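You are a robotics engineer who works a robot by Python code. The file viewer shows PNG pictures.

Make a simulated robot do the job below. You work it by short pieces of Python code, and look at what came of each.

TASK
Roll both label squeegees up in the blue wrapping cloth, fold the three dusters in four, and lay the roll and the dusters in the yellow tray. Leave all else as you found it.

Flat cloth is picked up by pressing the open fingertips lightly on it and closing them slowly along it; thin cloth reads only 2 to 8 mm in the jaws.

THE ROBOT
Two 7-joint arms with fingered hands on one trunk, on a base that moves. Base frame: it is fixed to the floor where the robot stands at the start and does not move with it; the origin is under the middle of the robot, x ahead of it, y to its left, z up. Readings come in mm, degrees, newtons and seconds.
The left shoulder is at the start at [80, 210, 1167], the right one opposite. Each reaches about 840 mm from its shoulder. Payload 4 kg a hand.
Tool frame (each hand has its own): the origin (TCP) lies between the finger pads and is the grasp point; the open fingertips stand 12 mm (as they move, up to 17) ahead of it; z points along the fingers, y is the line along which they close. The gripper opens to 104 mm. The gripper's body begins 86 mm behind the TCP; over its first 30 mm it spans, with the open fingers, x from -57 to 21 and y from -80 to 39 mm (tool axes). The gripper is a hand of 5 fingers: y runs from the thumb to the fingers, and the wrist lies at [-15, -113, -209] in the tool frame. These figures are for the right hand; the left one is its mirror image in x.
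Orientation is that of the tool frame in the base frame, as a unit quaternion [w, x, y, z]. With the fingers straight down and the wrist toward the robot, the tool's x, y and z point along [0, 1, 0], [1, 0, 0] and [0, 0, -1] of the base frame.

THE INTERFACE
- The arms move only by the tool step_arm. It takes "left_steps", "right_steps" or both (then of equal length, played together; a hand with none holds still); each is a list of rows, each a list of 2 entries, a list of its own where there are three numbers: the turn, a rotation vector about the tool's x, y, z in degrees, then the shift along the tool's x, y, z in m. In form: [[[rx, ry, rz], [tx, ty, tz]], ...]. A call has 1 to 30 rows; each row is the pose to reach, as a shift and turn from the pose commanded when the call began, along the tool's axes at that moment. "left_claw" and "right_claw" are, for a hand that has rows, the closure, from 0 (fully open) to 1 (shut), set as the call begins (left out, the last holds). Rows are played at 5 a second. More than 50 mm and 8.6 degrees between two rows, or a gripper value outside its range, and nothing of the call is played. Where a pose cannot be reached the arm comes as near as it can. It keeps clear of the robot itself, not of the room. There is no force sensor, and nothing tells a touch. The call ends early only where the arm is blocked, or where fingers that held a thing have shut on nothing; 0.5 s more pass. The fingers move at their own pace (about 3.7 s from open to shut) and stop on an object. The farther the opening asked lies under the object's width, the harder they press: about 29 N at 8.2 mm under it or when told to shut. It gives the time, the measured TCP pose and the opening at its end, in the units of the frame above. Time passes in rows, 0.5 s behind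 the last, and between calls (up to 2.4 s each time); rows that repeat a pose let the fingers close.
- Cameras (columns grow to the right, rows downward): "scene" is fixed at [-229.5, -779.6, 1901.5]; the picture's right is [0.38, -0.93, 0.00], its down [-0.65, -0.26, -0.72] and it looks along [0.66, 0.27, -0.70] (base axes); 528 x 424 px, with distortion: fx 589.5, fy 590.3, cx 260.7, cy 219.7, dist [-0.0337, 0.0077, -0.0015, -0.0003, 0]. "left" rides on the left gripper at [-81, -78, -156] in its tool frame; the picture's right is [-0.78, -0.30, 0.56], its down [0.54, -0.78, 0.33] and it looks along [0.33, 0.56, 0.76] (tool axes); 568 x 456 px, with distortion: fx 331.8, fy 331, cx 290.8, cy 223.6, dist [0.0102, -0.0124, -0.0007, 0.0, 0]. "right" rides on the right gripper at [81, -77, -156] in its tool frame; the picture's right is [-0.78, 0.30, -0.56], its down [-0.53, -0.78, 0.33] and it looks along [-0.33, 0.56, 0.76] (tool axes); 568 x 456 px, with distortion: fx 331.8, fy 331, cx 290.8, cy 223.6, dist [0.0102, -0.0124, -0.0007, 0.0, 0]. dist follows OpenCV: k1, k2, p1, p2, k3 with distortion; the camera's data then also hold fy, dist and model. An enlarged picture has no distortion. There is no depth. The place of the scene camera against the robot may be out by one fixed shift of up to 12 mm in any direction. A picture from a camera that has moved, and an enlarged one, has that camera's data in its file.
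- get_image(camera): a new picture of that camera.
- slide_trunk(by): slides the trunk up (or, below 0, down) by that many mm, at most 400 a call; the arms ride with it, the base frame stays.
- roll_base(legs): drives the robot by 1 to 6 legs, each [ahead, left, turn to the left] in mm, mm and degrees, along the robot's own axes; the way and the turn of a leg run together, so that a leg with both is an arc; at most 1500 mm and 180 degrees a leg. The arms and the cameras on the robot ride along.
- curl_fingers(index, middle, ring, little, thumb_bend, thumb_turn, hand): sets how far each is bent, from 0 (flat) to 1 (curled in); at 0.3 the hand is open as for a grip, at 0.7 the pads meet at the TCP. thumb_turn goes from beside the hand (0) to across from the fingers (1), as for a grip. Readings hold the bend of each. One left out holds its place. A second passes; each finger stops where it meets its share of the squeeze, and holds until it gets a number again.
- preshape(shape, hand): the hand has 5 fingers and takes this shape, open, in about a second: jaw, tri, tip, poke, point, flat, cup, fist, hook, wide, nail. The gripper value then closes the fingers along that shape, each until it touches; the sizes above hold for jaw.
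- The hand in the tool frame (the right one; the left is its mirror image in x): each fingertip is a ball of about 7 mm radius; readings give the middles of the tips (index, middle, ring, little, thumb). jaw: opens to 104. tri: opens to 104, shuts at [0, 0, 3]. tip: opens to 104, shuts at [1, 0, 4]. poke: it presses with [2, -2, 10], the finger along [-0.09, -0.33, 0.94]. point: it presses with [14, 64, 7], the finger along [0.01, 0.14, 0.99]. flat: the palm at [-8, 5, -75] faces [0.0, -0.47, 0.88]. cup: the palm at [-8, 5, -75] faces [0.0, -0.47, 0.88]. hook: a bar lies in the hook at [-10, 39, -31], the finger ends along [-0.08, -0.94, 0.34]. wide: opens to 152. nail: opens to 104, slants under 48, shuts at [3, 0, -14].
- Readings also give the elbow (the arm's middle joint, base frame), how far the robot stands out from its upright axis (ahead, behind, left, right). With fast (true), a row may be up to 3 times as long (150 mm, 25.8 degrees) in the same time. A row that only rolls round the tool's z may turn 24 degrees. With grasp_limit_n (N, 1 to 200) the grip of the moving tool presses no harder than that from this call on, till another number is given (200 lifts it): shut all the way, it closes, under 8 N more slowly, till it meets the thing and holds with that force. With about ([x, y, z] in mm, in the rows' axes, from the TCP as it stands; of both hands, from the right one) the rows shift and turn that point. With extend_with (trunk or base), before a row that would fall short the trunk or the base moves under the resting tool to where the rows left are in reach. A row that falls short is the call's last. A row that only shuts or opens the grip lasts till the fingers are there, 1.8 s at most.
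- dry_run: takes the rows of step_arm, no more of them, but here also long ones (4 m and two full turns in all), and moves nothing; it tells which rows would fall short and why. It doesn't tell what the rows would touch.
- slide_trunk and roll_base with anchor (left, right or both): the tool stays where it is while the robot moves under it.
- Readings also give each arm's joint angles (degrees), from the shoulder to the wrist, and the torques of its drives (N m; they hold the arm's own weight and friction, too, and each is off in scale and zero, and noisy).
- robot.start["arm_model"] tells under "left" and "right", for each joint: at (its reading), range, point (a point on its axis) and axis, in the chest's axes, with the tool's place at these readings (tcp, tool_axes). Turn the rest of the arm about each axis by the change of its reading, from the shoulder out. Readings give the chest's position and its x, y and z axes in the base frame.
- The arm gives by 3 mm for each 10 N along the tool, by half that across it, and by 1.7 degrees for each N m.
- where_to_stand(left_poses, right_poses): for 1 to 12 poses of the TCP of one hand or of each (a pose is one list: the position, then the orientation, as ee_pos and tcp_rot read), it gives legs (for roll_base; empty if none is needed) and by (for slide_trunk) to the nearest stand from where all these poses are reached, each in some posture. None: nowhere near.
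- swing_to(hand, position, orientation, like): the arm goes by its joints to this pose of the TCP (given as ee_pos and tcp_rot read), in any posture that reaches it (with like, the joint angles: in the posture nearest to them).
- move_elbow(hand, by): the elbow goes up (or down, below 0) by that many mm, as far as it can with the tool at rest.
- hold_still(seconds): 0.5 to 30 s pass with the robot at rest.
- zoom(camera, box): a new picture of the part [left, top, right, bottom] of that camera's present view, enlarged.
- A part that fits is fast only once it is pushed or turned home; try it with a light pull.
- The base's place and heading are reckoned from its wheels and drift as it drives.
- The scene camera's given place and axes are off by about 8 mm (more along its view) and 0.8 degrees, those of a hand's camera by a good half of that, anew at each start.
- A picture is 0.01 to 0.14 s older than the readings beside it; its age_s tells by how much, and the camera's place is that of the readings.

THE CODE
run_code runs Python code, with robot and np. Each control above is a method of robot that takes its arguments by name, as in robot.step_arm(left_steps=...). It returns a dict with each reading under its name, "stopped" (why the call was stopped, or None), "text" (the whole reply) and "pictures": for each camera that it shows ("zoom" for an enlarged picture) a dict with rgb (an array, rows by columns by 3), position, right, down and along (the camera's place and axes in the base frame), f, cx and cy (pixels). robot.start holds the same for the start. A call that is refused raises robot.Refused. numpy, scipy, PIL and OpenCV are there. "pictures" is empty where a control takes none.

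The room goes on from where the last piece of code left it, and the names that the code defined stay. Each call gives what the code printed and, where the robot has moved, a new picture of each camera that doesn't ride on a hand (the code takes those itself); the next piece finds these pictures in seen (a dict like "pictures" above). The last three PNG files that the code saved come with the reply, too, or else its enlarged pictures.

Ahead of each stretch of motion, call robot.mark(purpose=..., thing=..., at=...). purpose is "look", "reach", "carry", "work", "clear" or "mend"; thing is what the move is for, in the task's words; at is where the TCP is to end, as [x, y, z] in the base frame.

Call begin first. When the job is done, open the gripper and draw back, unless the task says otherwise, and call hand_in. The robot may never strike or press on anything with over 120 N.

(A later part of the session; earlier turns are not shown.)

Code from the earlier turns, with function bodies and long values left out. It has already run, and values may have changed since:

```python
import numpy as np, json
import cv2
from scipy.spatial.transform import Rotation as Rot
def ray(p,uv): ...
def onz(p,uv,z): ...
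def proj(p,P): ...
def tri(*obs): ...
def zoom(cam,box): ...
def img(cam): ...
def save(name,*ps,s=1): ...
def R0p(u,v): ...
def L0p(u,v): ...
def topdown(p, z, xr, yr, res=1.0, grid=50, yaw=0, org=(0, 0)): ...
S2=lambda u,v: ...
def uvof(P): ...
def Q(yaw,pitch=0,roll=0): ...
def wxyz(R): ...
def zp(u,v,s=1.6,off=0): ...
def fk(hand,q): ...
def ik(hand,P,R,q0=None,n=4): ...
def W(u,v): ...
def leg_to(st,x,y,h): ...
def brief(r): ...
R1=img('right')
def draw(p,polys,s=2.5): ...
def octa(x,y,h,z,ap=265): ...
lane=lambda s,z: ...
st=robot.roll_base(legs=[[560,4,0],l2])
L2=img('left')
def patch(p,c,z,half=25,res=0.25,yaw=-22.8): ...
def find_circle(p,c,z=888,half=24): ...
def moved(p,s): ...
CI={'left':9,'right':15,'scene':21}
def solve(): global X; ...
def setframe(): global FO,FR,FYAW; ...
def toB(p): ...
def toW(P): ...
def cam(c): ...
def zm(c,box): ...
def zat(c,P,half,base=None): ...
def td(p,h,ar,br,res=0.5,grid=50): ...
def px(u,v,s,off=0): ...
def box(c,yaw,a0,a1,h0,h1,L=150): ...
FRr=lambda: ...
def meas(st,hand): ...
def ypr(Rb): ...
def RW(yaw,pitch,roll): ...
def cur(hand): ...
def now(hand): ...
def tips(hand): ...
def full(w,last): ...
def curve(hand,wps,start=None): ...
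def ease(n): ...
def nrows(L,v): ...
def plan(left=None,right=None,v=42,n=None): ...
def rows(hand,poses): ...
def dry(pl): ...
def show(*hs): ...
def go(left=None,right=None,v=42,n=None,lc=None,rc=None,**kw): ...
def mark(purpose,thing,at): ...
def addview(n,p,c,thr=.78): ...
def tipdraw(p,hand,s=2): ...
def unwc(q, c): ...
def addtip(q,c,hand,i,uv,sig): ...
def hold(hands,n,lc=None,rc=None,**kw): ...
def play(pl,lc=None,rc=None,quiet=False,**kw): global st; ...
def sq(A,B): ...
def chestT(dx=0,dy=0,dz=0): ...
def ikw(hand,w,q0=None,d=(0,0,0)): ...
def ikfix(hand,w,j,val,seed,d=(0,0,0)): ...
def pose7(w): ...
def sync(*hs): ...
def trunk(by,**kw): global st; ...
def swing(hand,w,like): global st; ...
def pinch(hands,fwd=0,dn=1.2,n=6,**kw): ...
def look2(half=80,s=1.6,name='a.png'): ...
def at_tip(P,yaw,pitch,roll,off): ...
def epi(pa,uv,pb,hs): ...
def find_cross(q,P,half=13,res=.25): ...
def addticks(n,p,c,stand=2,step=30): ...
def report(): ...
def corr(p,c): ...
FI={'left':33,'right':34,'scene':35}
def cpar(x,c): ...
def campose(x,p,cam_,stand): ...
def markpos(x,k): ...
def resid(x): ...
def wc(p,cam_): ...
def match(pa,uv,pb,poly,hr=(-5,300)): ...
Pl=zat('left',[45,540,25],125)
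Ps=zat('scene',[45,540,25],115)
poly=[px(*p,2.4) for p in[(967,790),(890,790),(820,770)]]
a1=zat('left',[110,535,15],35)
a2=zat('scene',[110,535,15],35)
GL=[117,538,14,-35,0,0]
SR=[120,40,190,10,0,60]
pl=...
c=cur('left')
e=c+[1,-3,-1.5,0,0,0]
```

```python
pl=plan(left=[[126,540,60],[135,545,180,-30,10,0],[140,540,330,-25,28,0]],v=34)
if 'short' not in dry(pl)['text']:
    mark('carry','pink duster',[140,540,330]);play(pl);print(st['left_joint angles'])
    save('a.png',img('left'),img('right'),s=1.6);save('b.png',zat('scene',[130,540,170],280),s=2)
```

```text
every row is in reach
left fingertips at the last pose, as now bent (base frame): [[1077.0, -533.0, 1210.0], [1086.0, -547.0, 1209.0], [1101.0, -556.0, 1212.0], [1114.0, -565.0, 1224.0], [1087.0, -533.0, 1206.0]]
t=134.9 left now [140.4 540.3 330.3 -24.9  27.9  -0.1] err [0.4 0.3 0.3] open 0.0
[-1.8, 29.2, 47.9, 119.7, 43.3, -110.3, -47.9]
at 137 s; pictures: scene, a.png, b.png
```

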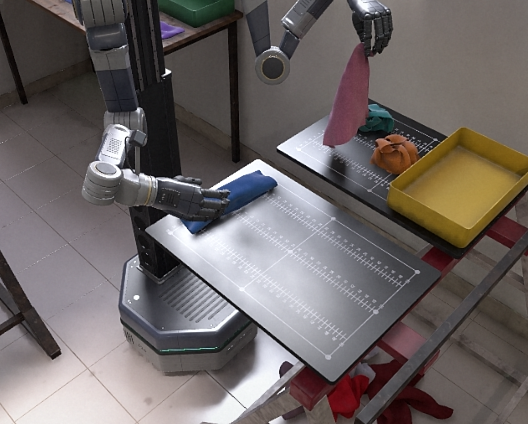

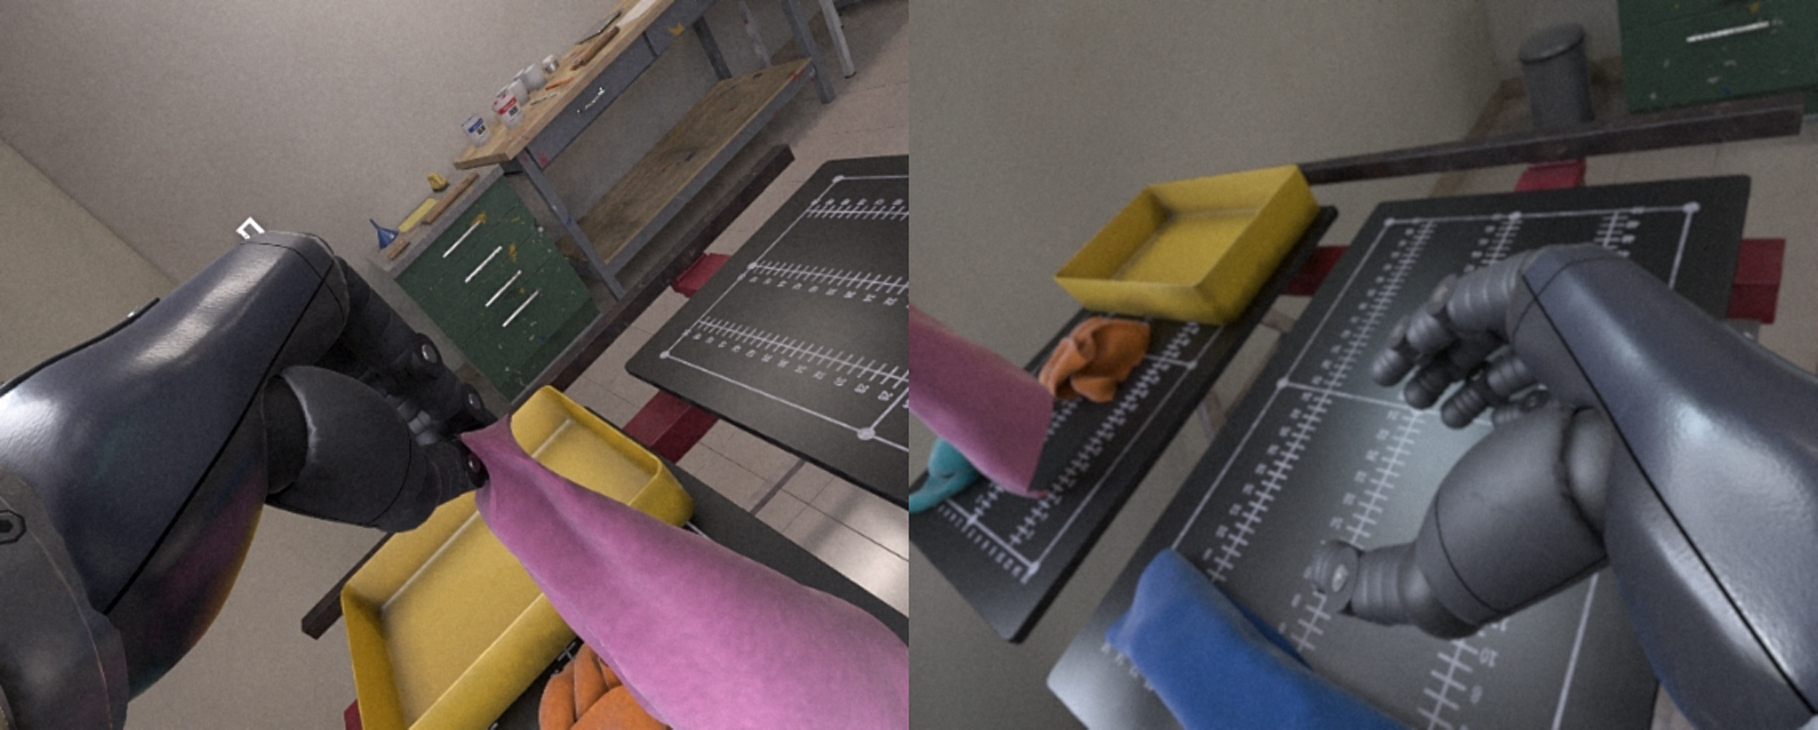

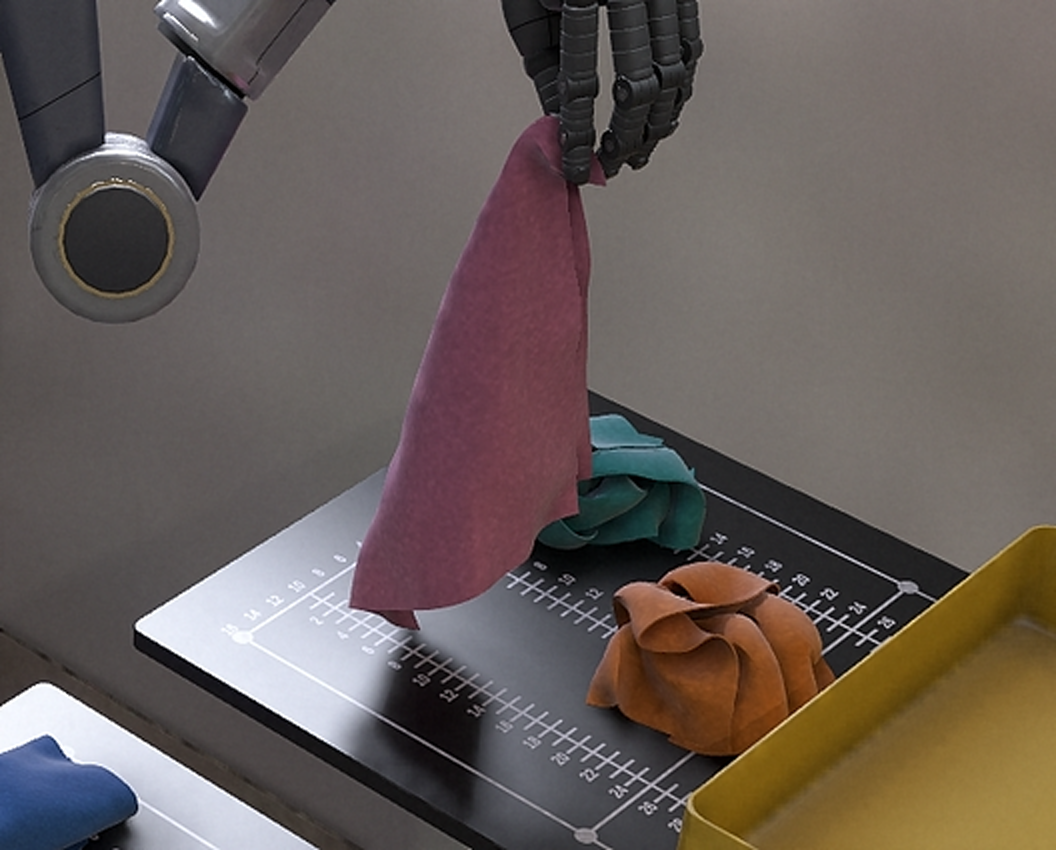

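```python
qs=zat('scene',[120,560,70],130);qr=zat('right',[120,550,70],150)
save('a.png',qr,qs,s=1.7)
```

```text
at 138 s; pictures: a.png
```

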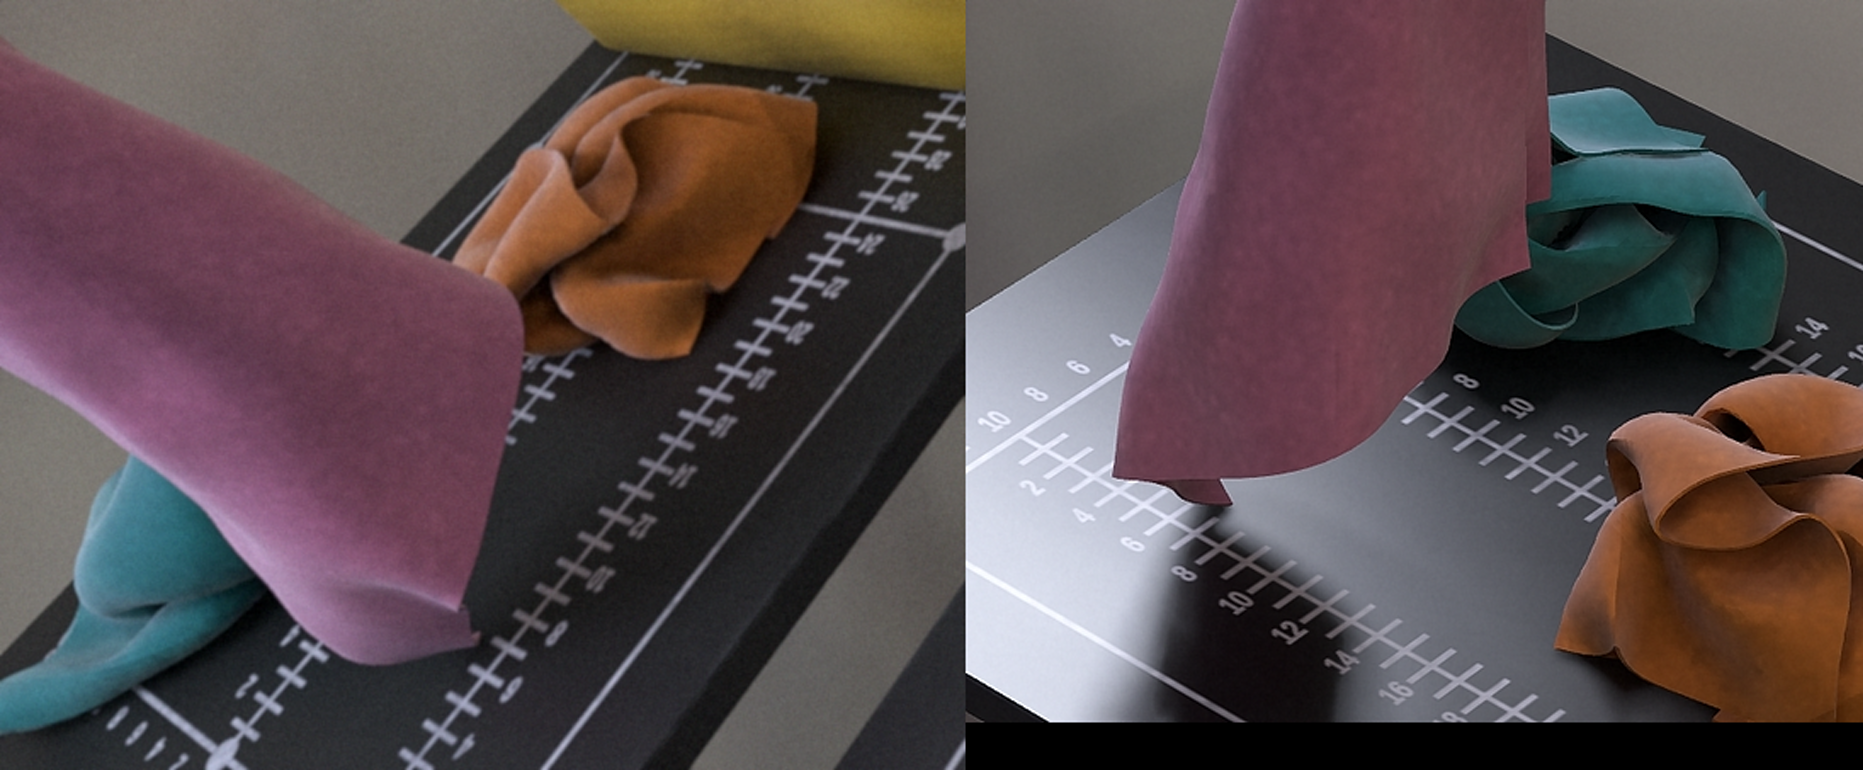

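```python
print(tri((qr,px(460,608,1.7)),(qs,px(1113,476,1.7,965.6))))
print(tri((qr,px(477,645,1.7)),(qs,px(1230,505,1.7,965.6))))
poly=[px(*p,1.7,965.6) for p in[(1113,476),(1200,480),(1320,462),(1400,420),(1450,350),(1465,300),(1530,268)]]
for uv in[(490,490),(515,380),(520,310)]: print(match(qr,px(*uv,1.7),qs,poly,(0,160)))
for uv in[(1530,268),(1550,197)]: print([onz(qs,px(*uv,1.7,965.6),h).round() for h in(70,90,110,130)])
for yw,p_,r_ in((-100,30,0),(-130,30,0),(-150,30,0),(-120,50,0),(-120,30,-30),(-100,30,-40),(-100,30,40),(60,30,0),(90,45,0)):
    w=[200,300,370,yw,p_,r_]
    print(yw,p_,r_,robot.dry_run(left_steps=rows('left',plan(left=[w],n=20)['left']))['text'].split('\n')[0][:170])
```

```text
(array([ 71.6, 484.6,  45.6]), [0.1, 0.1])
(array([ 66.3, 552.2,  -3.3]), [0.4, 0.4])
(array([102.8, 496.9,  55.8]), np.float64(0.1))
(array([128.5, 472.1,  83.8]), np.float64(0.1))
(array([145.7, 481.2,  92.2]), np.float64(0.1))
[array([113., 625.,  70.]), array([128., 600.,  90.]), array([144., 575., 110.]), array([160., 550., 130.])]
[array([ 94., 659.,  70.]), array([110., 634.,  90.]), array([126., 608., 110.]), array([142., 582., 130.])]
-100 30 0 every row is in reach
-130 30 0 every row is in reach
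-150 30 0 left hand would fall short: row 17, 18, 19, 20 (row 17: joint 6 at its end (1 is at the shoulder); short by 11.0 mm and 5.0 degrees; no clear posture reaches the last pos
-120 50 0 every row is in reach
-120 30 -30 left hand would fall short: row 19, 20 (row 19: joint 6 at its end (1 is at the shoulder); short by 6.0 mm and 2.0 degrees; no clear posture reaches the last pose from he
-100 30 -40 every row is in reach
-100 30 40 every row is in reach
60 30 0 every row is in reach
90 45 0 every row is in reach
at 138 s; pictures: scene
```

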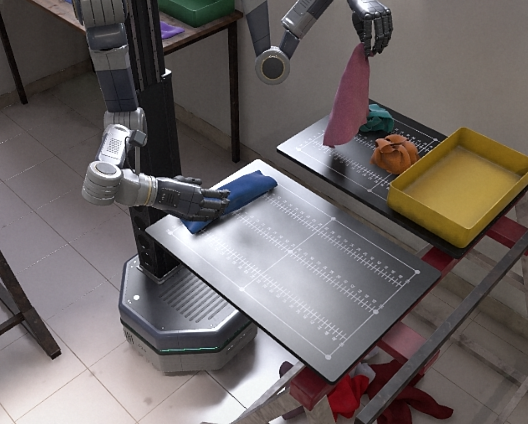

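```python
w=[215,300,365,85,38,0]
pl=plan(left=[[160,480,362,5,32,0],w],v=36)
if 'short' not in dry(pl)['text']:
    mark('carry','pink duster',w);play(pl);print(st['left_joint angles'],toW(st['left_elbow']))
    save('a.png',img('left'),img('right'),s=1.6);save('b.png',zat('scene',[215,300,190],260),s=2)
```

```text
every row is in reach
left fingertips at the last pose, as now bent (base frame): [[829.0, -524.0, 1245.0], [836.0, -508.0, 1245.0], [843.0, -493.0, 1247.0], [845.0, -477.0, 1258.0], [828.0, -514.0, 1240.0]]
t=143.1 left now [214.9 300.1 364.6  85.   37.9   0.2] err [-0.1  0.1 -0.4] open 0.0
[-60.2, 73.6, 51.0, 36.9, -125.7, -114.8, 88.1] [-88.3 214.2 407.4]
at 145 s; pictures: scene, a.png, b.png
```

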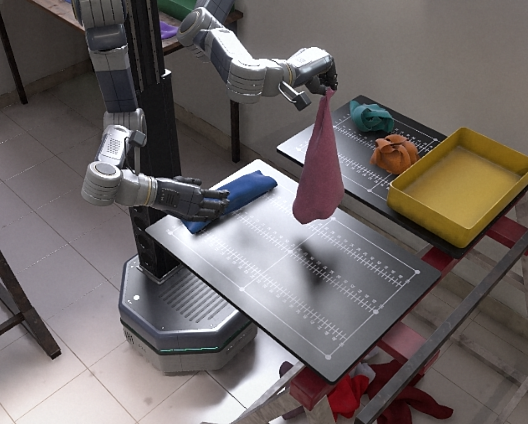

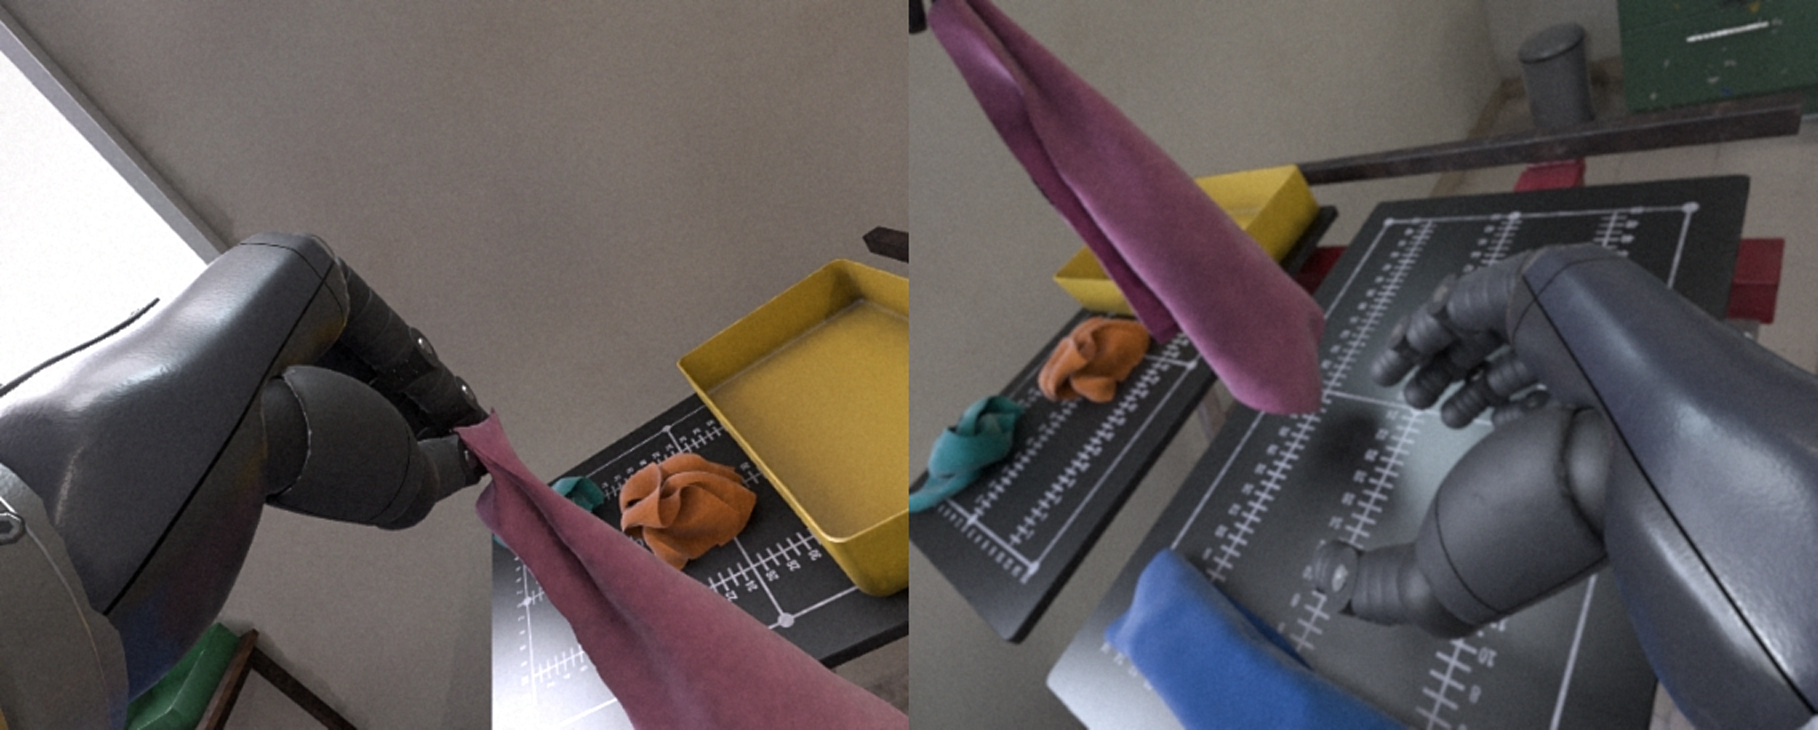

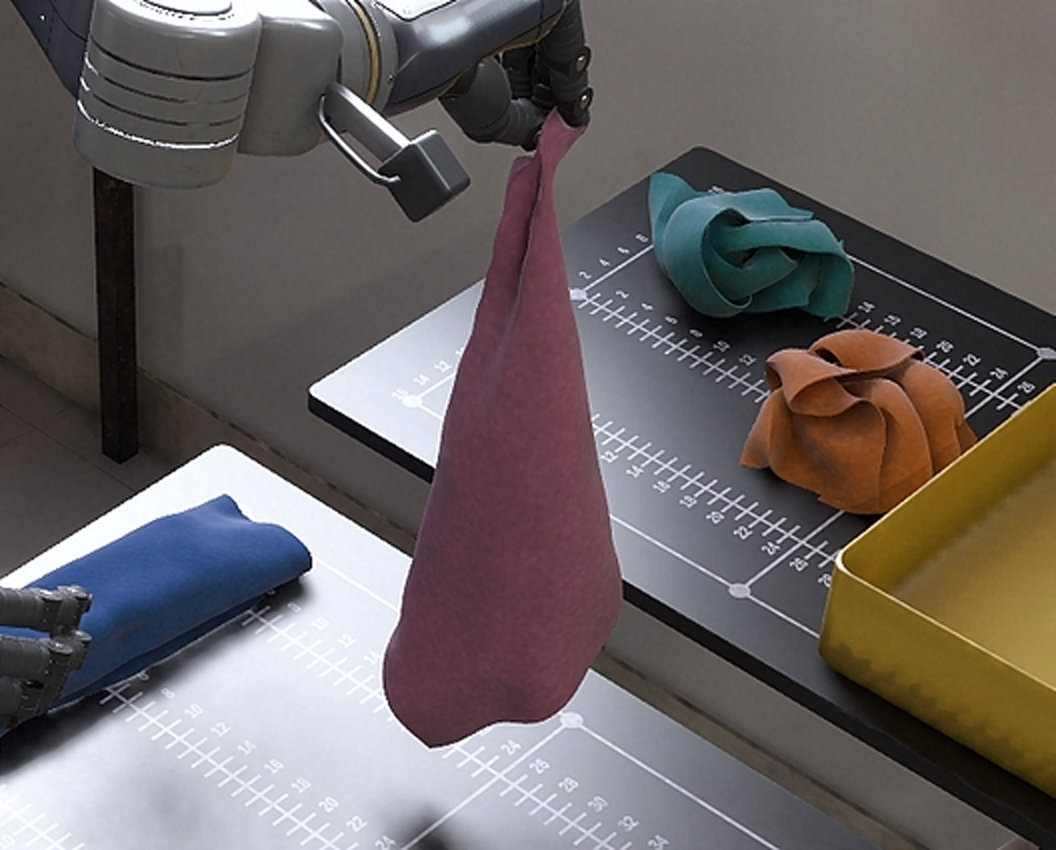

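```python
qr=zat('right',[205,300,130],110);qr2=zat('right',[215,300,290],100);qs=zat('scene',[215,300,130],130);ql=zat('left',[215,300,300],70)
save('a.png',qr,qr2,s=1.7);save('b.png',qs,ql,s=1.7);print(qr['position'],ql['position'])
```

```text
[ 61.7 -63.8 331.8] [280.5 135.3 438.1]
at 145 s; pictures: a.png, b.png
```

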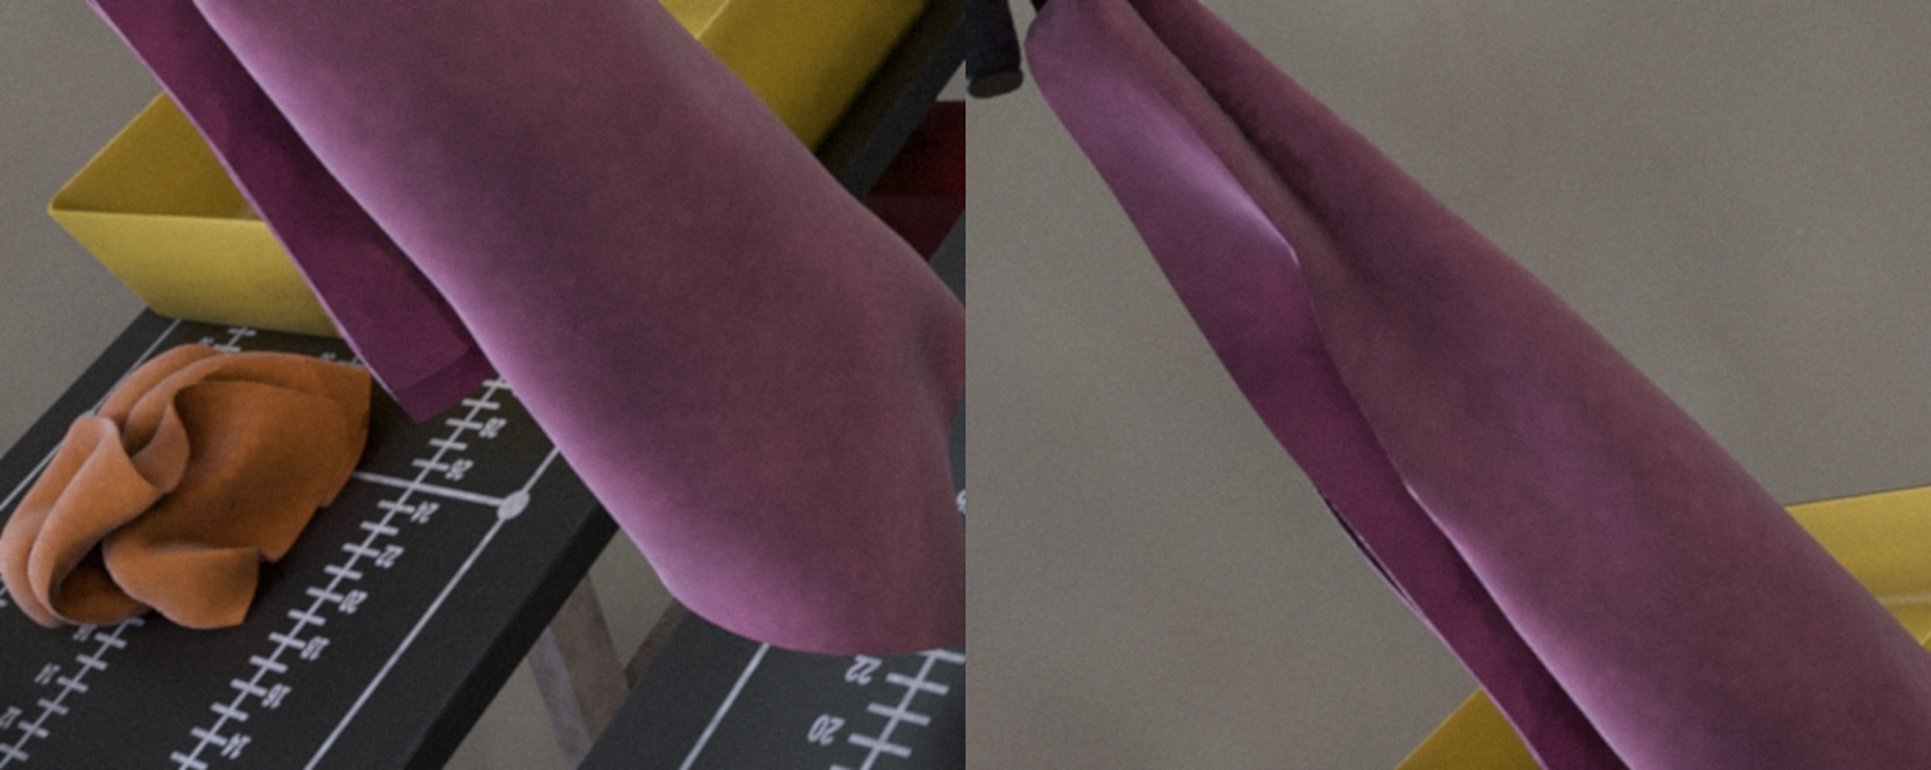

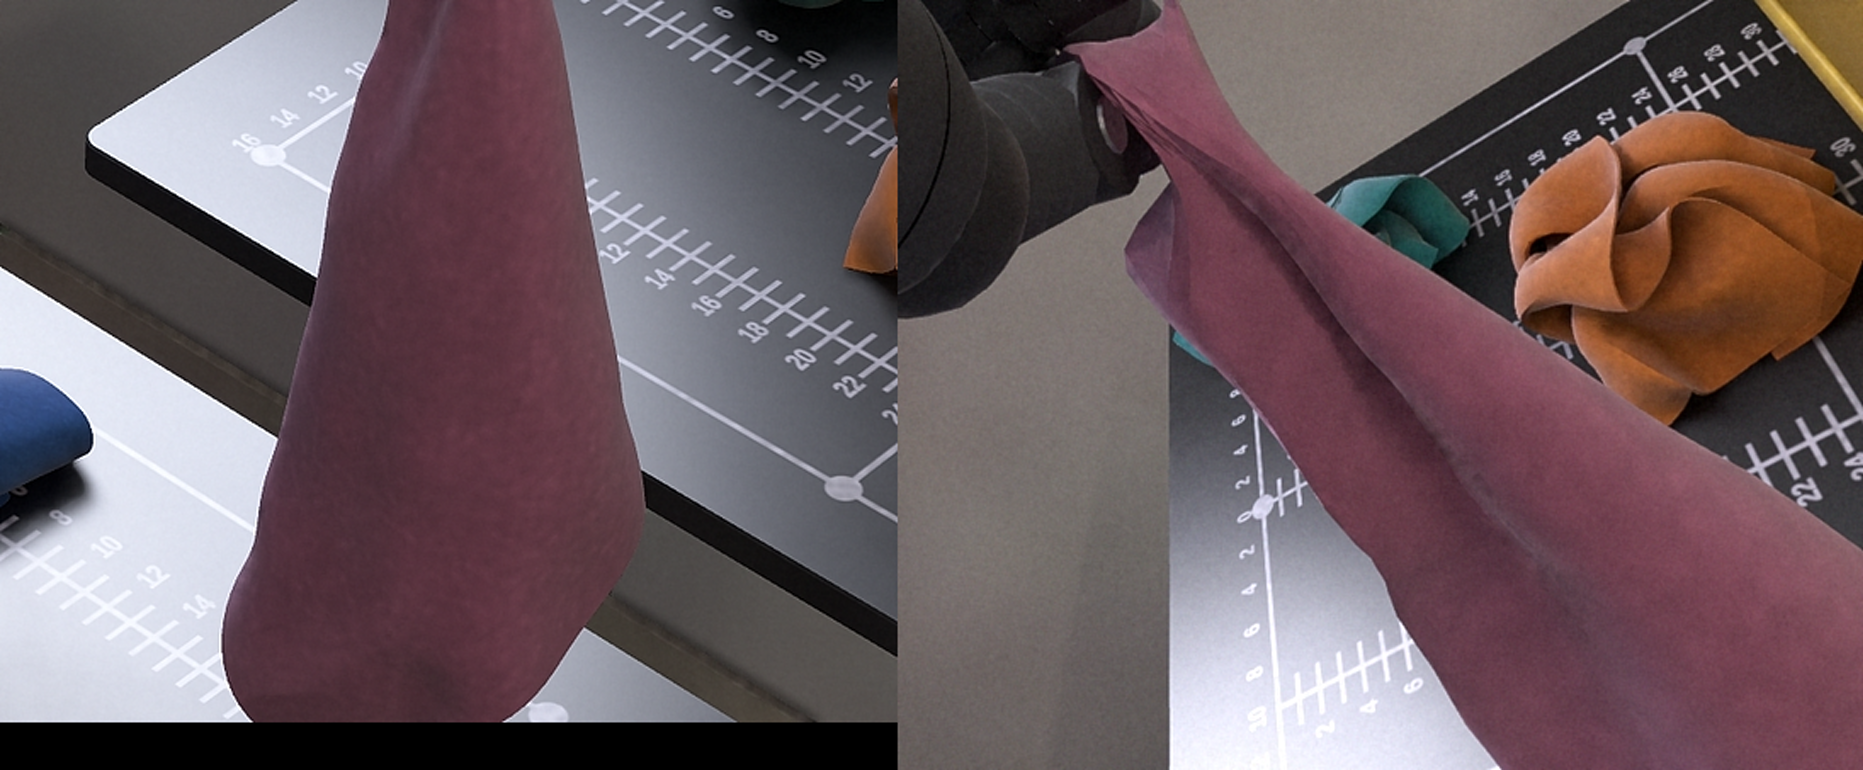

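```python
for uv in[(417,420),(390,388)]: print([onz(qr,px(*uv,1.7),h).round() for h in(110,130,150)])
w=[205,300,365,-120,35,0]
pl=plan(left=[w],v=40);print(len(pl['left']))
if 'short' not in dry(pl)['text']:
    mark('mend','pink duster',w);play(pl);print(st['left_joint angles'],toW(st['left_elbow']))
    save('a.png',img('left'),img('right'),s=1.6);save('b.png',zat('scene',[205,300,190],260),s=2)
```

```text
[array([206., 352., 110.]), array([193., 315., 130.]), array([180., 277., 150.])]
[array([215., 374., 110.]), array([201., 335., 130.]), array([187., 295., 150.])]
31
Traceback (most recent call last):
  File "code83", line 4, in <module>
    if 'short' not in dry(pl)['text']:
                      ~~~^^^^
  File "code15", line 45, in dry
    r=robot.dry_run(**{h+'_steps':rows(h,p) for h,p in pl.items()});print(r['text']);return r
Refused: the rows must be a list of 1 to 30 entries
at 145 s; pictures: none, as the robot has not moved
```

```python
print(cur('left'),cur('right'))
p1=cam('scene'); p2=cam('right'); p3=cam('left')
save('a.png',p1,s=1.7)
save('b.png',p2,p3,s=1.6)
```

```text
[215. 300. 365.  85.  38.   0.] [120.  40. 190.  10.   0.  60.]
at 145 s; pictures: a.png, b.png
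```

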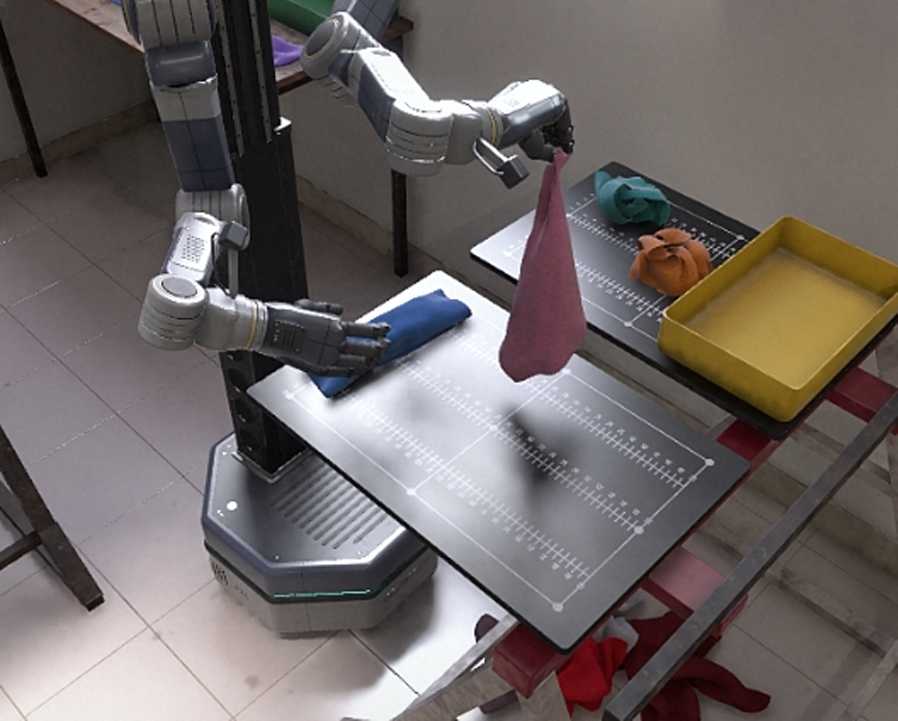

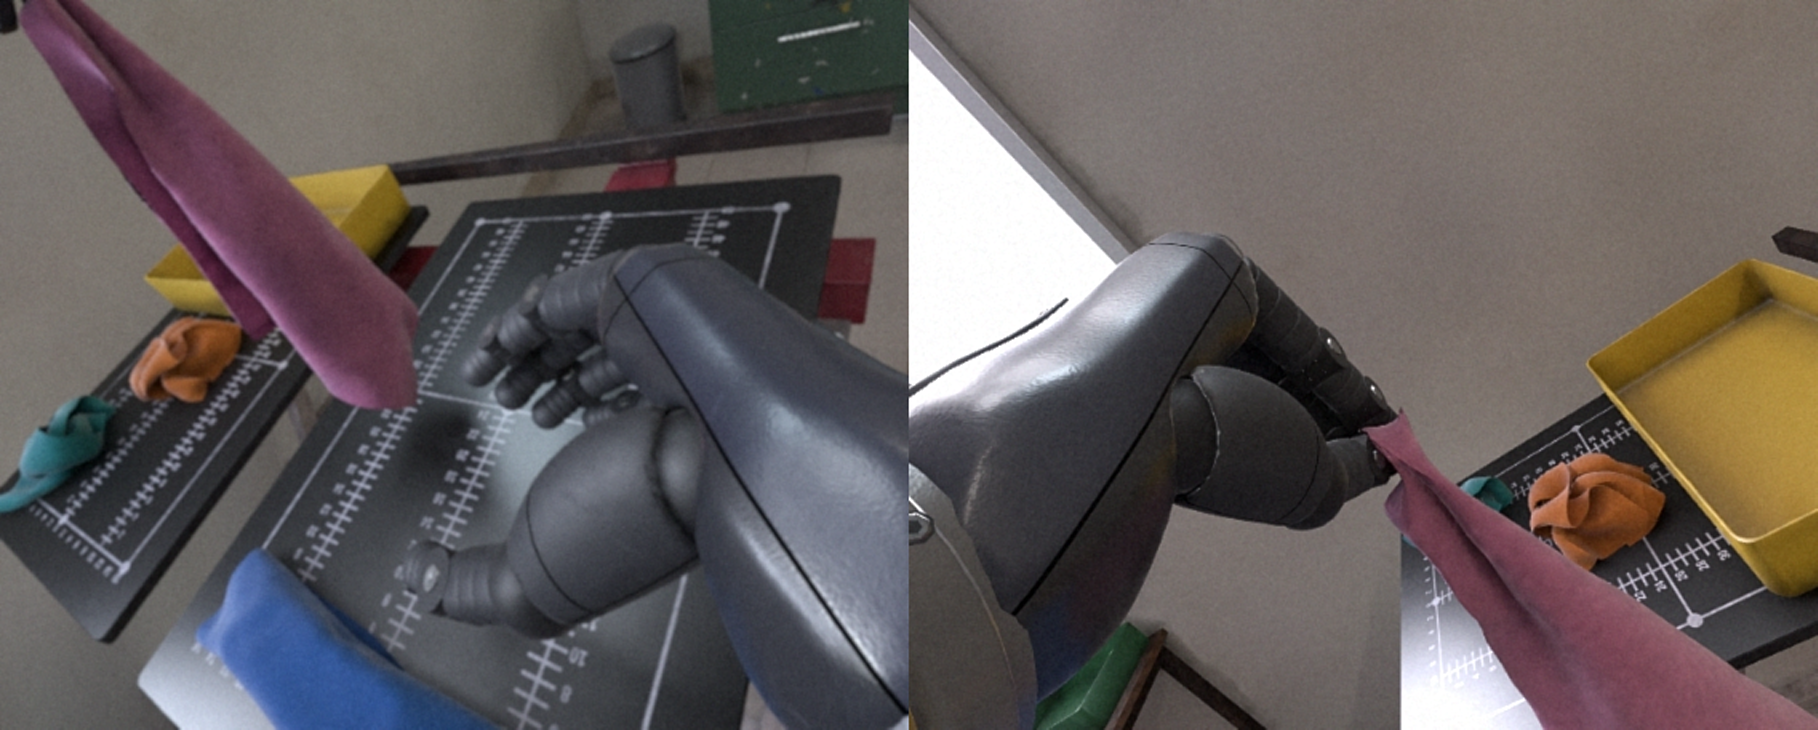

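```python
w=[205,300,365,-120,35,0]
pl=plan(left=[w],n=30)
r=dry(pl)
if 'short' not in r['text']:
    mark('mend','pink duster',w)
    play(pl)
    p1=cam('scene'); p2=cam('right'); p3=cam('left')
    z1=zat('scene',[205,300,190],230)
    save('a.png',z1,s=1.7)
    save('b.png',p2,p3,s=1.6)
```

```text
left hand would fall short: row 26, 27, 28, 29, 30 (row 26: joint 5, 6 at its end (1 is at the shoulder); short by 0.0 mm and 169.0 degrees; another posture of the arm reaches the last pose; with extend_with the robot looks for a place from which the rows are in reach)
left fingertips at the last pose, as now bent (base frame): [[834.0, -503.0, 1246.0], [826.0, -516.0, 1245.0], [814.0, -526.0, 1247.0], [804.0, -539.0, 1259.0], [836.0, -513.0, 1243.0]]
at 145 s; pictures: scene
```

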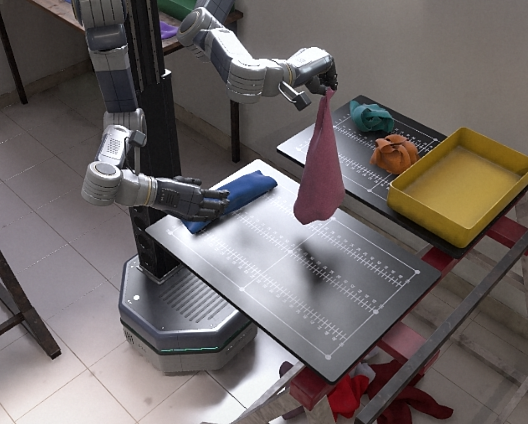

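```python
_rows0=rows
def rows(h,p):
    R=_rows0(h,p);prev=np.zeros(3);out=[]
    for rv,t in R:
        rv=np.array(rv,float);n=np.linalg.norm(rv)
        if n>1e-6:
            alt=rv*(1-360/n)
            if np.linalg.norm(alt-prev)<np.linalg.norm(rv-prev): rv=alt
        prev=rv;out.append([[float(x) for x in rv],t])
    return out
r=dry(pl)
```

```text
every row is in reach
left fingertips at the last pose, as now bent (base frame): [[834.0, -503.0, 1246.0], [826.0, -516.0, 1245.0], [814.0, -526.0, 1247.0], [804.0, -539.0, 1259.0], [836.0, -513.0, 1243.0]]
at 145 s; pictures: scene
```

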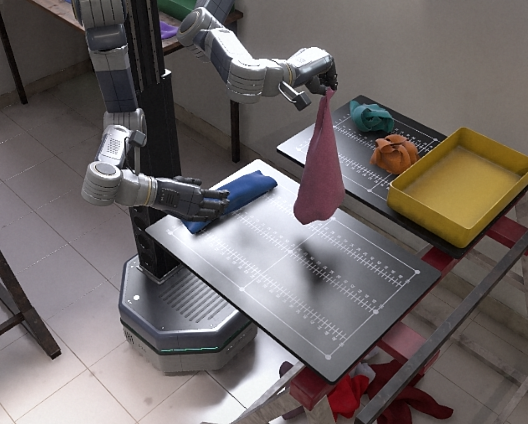

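```python
mark('mend','pink duster',w)
play(pl)
p1=cam('scene'); p2=cam('right'); p3=cam('left')
z1=zat('scene',[205,300,190],230)
save('a.png',z1,s=1.7)
save('b.png',p2,p3,s=1.6)
```

```text
t=152.4 left now [ 204.6  300.2  365.3 -119.9   35.    -0.1] err [-0.4  0.2  0.3] open 0.0
at 153 s; pictures: scene, a.png, b.png
```

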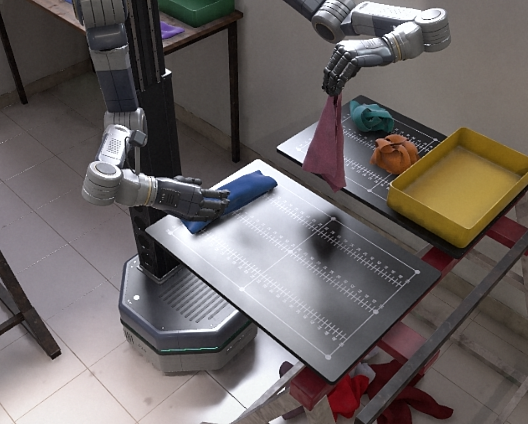

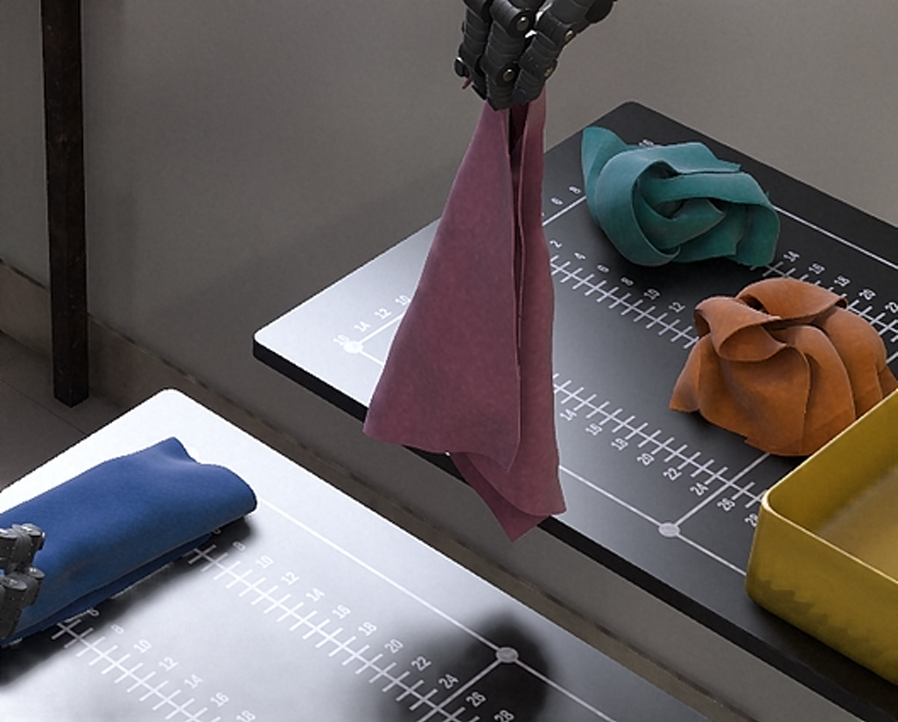

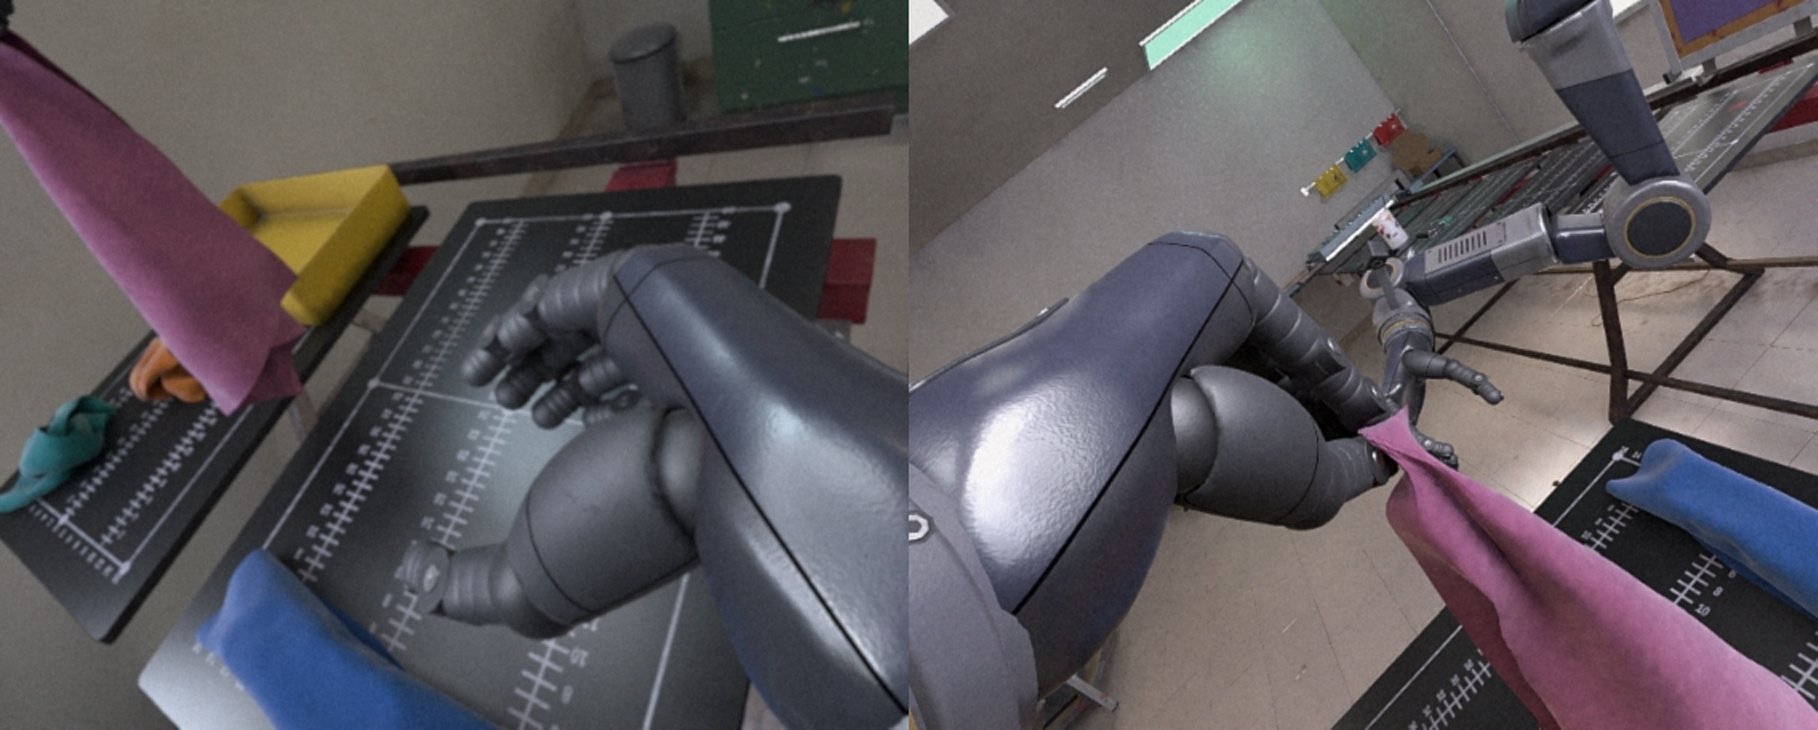

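```python
zs=zat('scene',[215,280,120],110)
zr=zat('right',[215,280,120],110)
save('a.png',zs,zr,s=1.7)
```

```text
at 154 s; pictures: a.png
```

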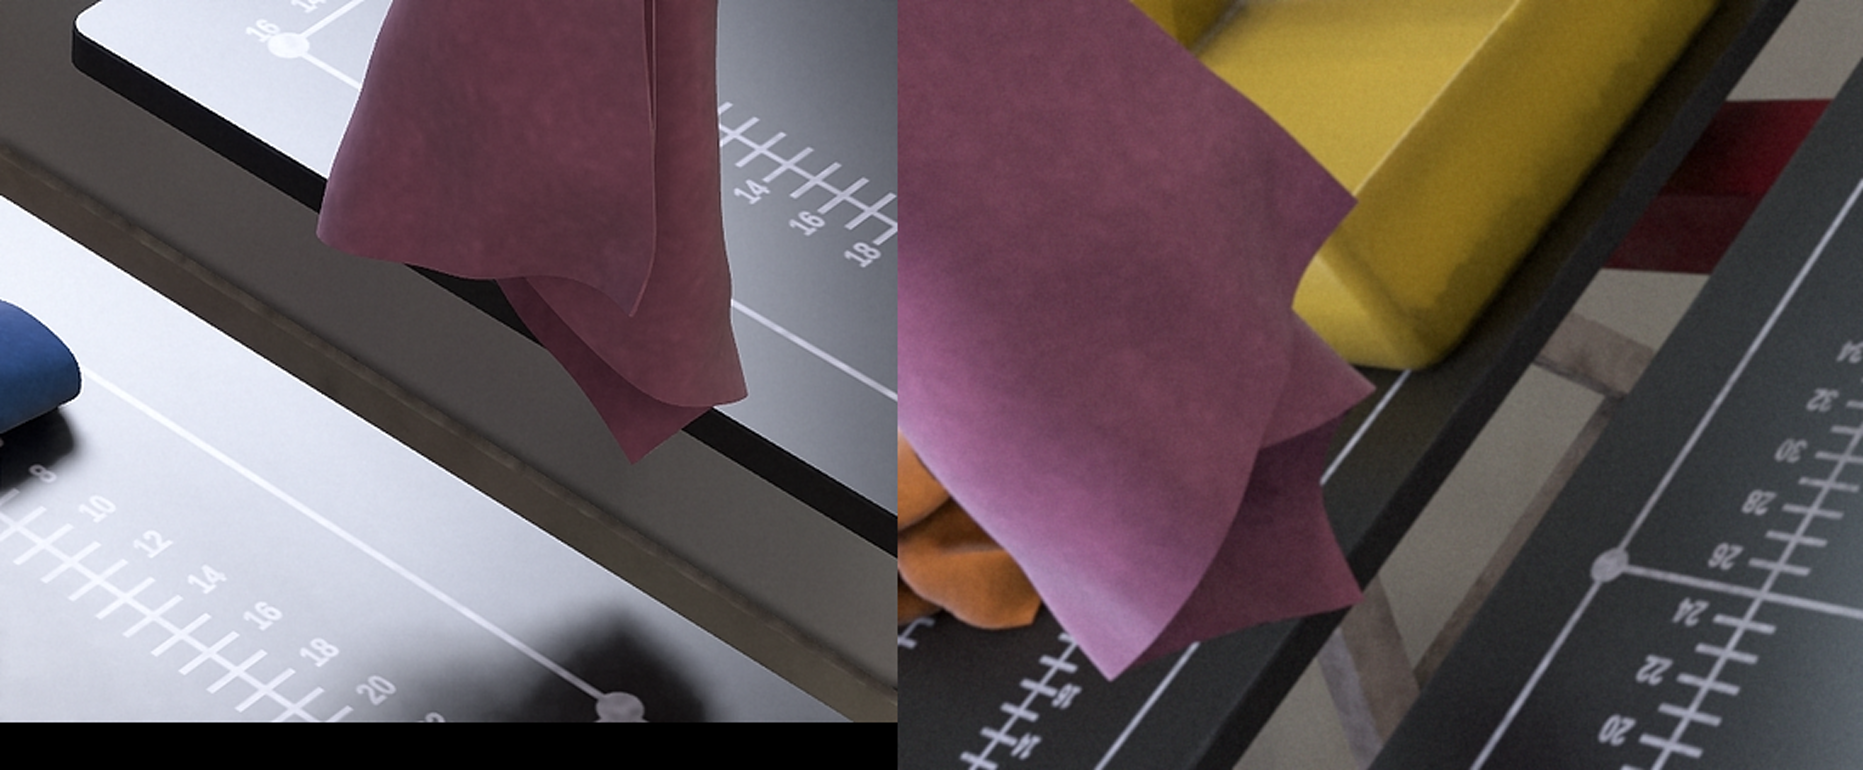

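```python
A=now('left')[:3]
pts={'c1':((632,317),(1357,201)),'c2':((747,397),(1376,392)),'c3':((633,463),(1362,600)),'f':((317,236),(1113,681))}
PP={}
for k,(u1,u2) in pts.items():
    X,e=tri((zs,px(*u1,1.7)),(zr,px(*u2,1.7,897.6)));PP[k]=X
    print(k,X,e,np.linalg.norm(X-A))
zt=zat('scene',[205,290,290],100)
zl=zat('left',A,50)
save('a.png',zt,zl,s=1.7)
print(tips('left'))
```

```text
c1 [251.7 301.  144. ] [0.2, 0.2] 226.2681694896845
c2 [247.5 361.3  75. ] [3.5, 3.5] 299.7215406945471
c3 [207.5 373.5  24.7] [0.1, 0.1] 348.3814214912227
f [138.  320.1  98.9] [4.8, 4.8] 275.34216939433753
Traceback (most recent call last):
  File "code13", line 19, in zat
    p=base or cam(c);uv=proj(p,P)[0];dist=(np.array(P)-p['position'])@p['along']
              ~~~^^^
  File "code13", line 15, in cam
    def cam(c): return wc(img(c),c)
                       ~~^^^^^^^^^^
  File "code51", line 4, in wc
    q=corr(p,cpar(X,cam_));q['position']=toW(q['position'])
             ~~~~^^^^^^^^
  File "code50", line 9, in cpar
    def cpar(x,c): return np.r_[x[CI[c]:CI[c]+6],x[FI[c]]]
                                                 ~^^^^^^^
IndexError: index 35 is out of bounds for axis 0 with size 3
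at 154 s; pictures: none, as the robot has not moved
```

```python
Xc=np.zeros(38);Xc[:3]=FO;Xc[3]=FYAW+90
for c_,pc in (('scene',p1),('right',p2),('left',p3)):
    raw=img(c_)
    R=np.stack([raw['right'],raw['down'],raw['along']],1);u_,_,vt=np.linalg.svd(R);R=u_@vt
    R2_=FR@np.stack([pc['right'],pc['down'],pc['along']],1)
    Xc[CI[c_]:CI[c_]+3]=R.T@(toB(pc['position'])-np.array(raw['position']))
    Xc[CI[c_]+3:CI[c_]+6]=Rot.from_matrix(R.T@R2_).as_rotvec(degrees=True)
    Xc[FI[c_]]=(pc['f']/raw['f']-1)*100
    with np.printoptions(precision=3,suppress=True): print(c_,cpar(Xc,c_))
XCAL=Xc.copy();X=Xc
def wc(p,cam_):
    q=corr(p,cpar(XCAL,cam_));q['position']=toW(q['position'])
    for k in('right','down','along'): q[k]=q[k]@FR
    return q
print(cam('scene')['position'])
zt=zat('scene',[205,290,290],100)
zl=zat('left',now('left')[:3],50)
save('a.png',zt,zl,s=1.7)
print(tips('left'))
```

```text
scene [18.072 -6.706  1.296  0.183 -0.214 -0.878  0.101]
right [-0.28   2.503  6.961  0.317 -0.175  0.293  0.049]
left [-0.623  3.824 -0.994 -0.651 -0.023 -0.409 -0.286]
[ 858.8 -572.6 1022.8]
[[200.  298.4 362.6]
 [214.2 293.  363.1]
 [228.7 287.3 364.6]
 [244.8 283.2 376. ]
 [208.8 302.1 359.9]]
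at 154 s; pictures: a.png
```

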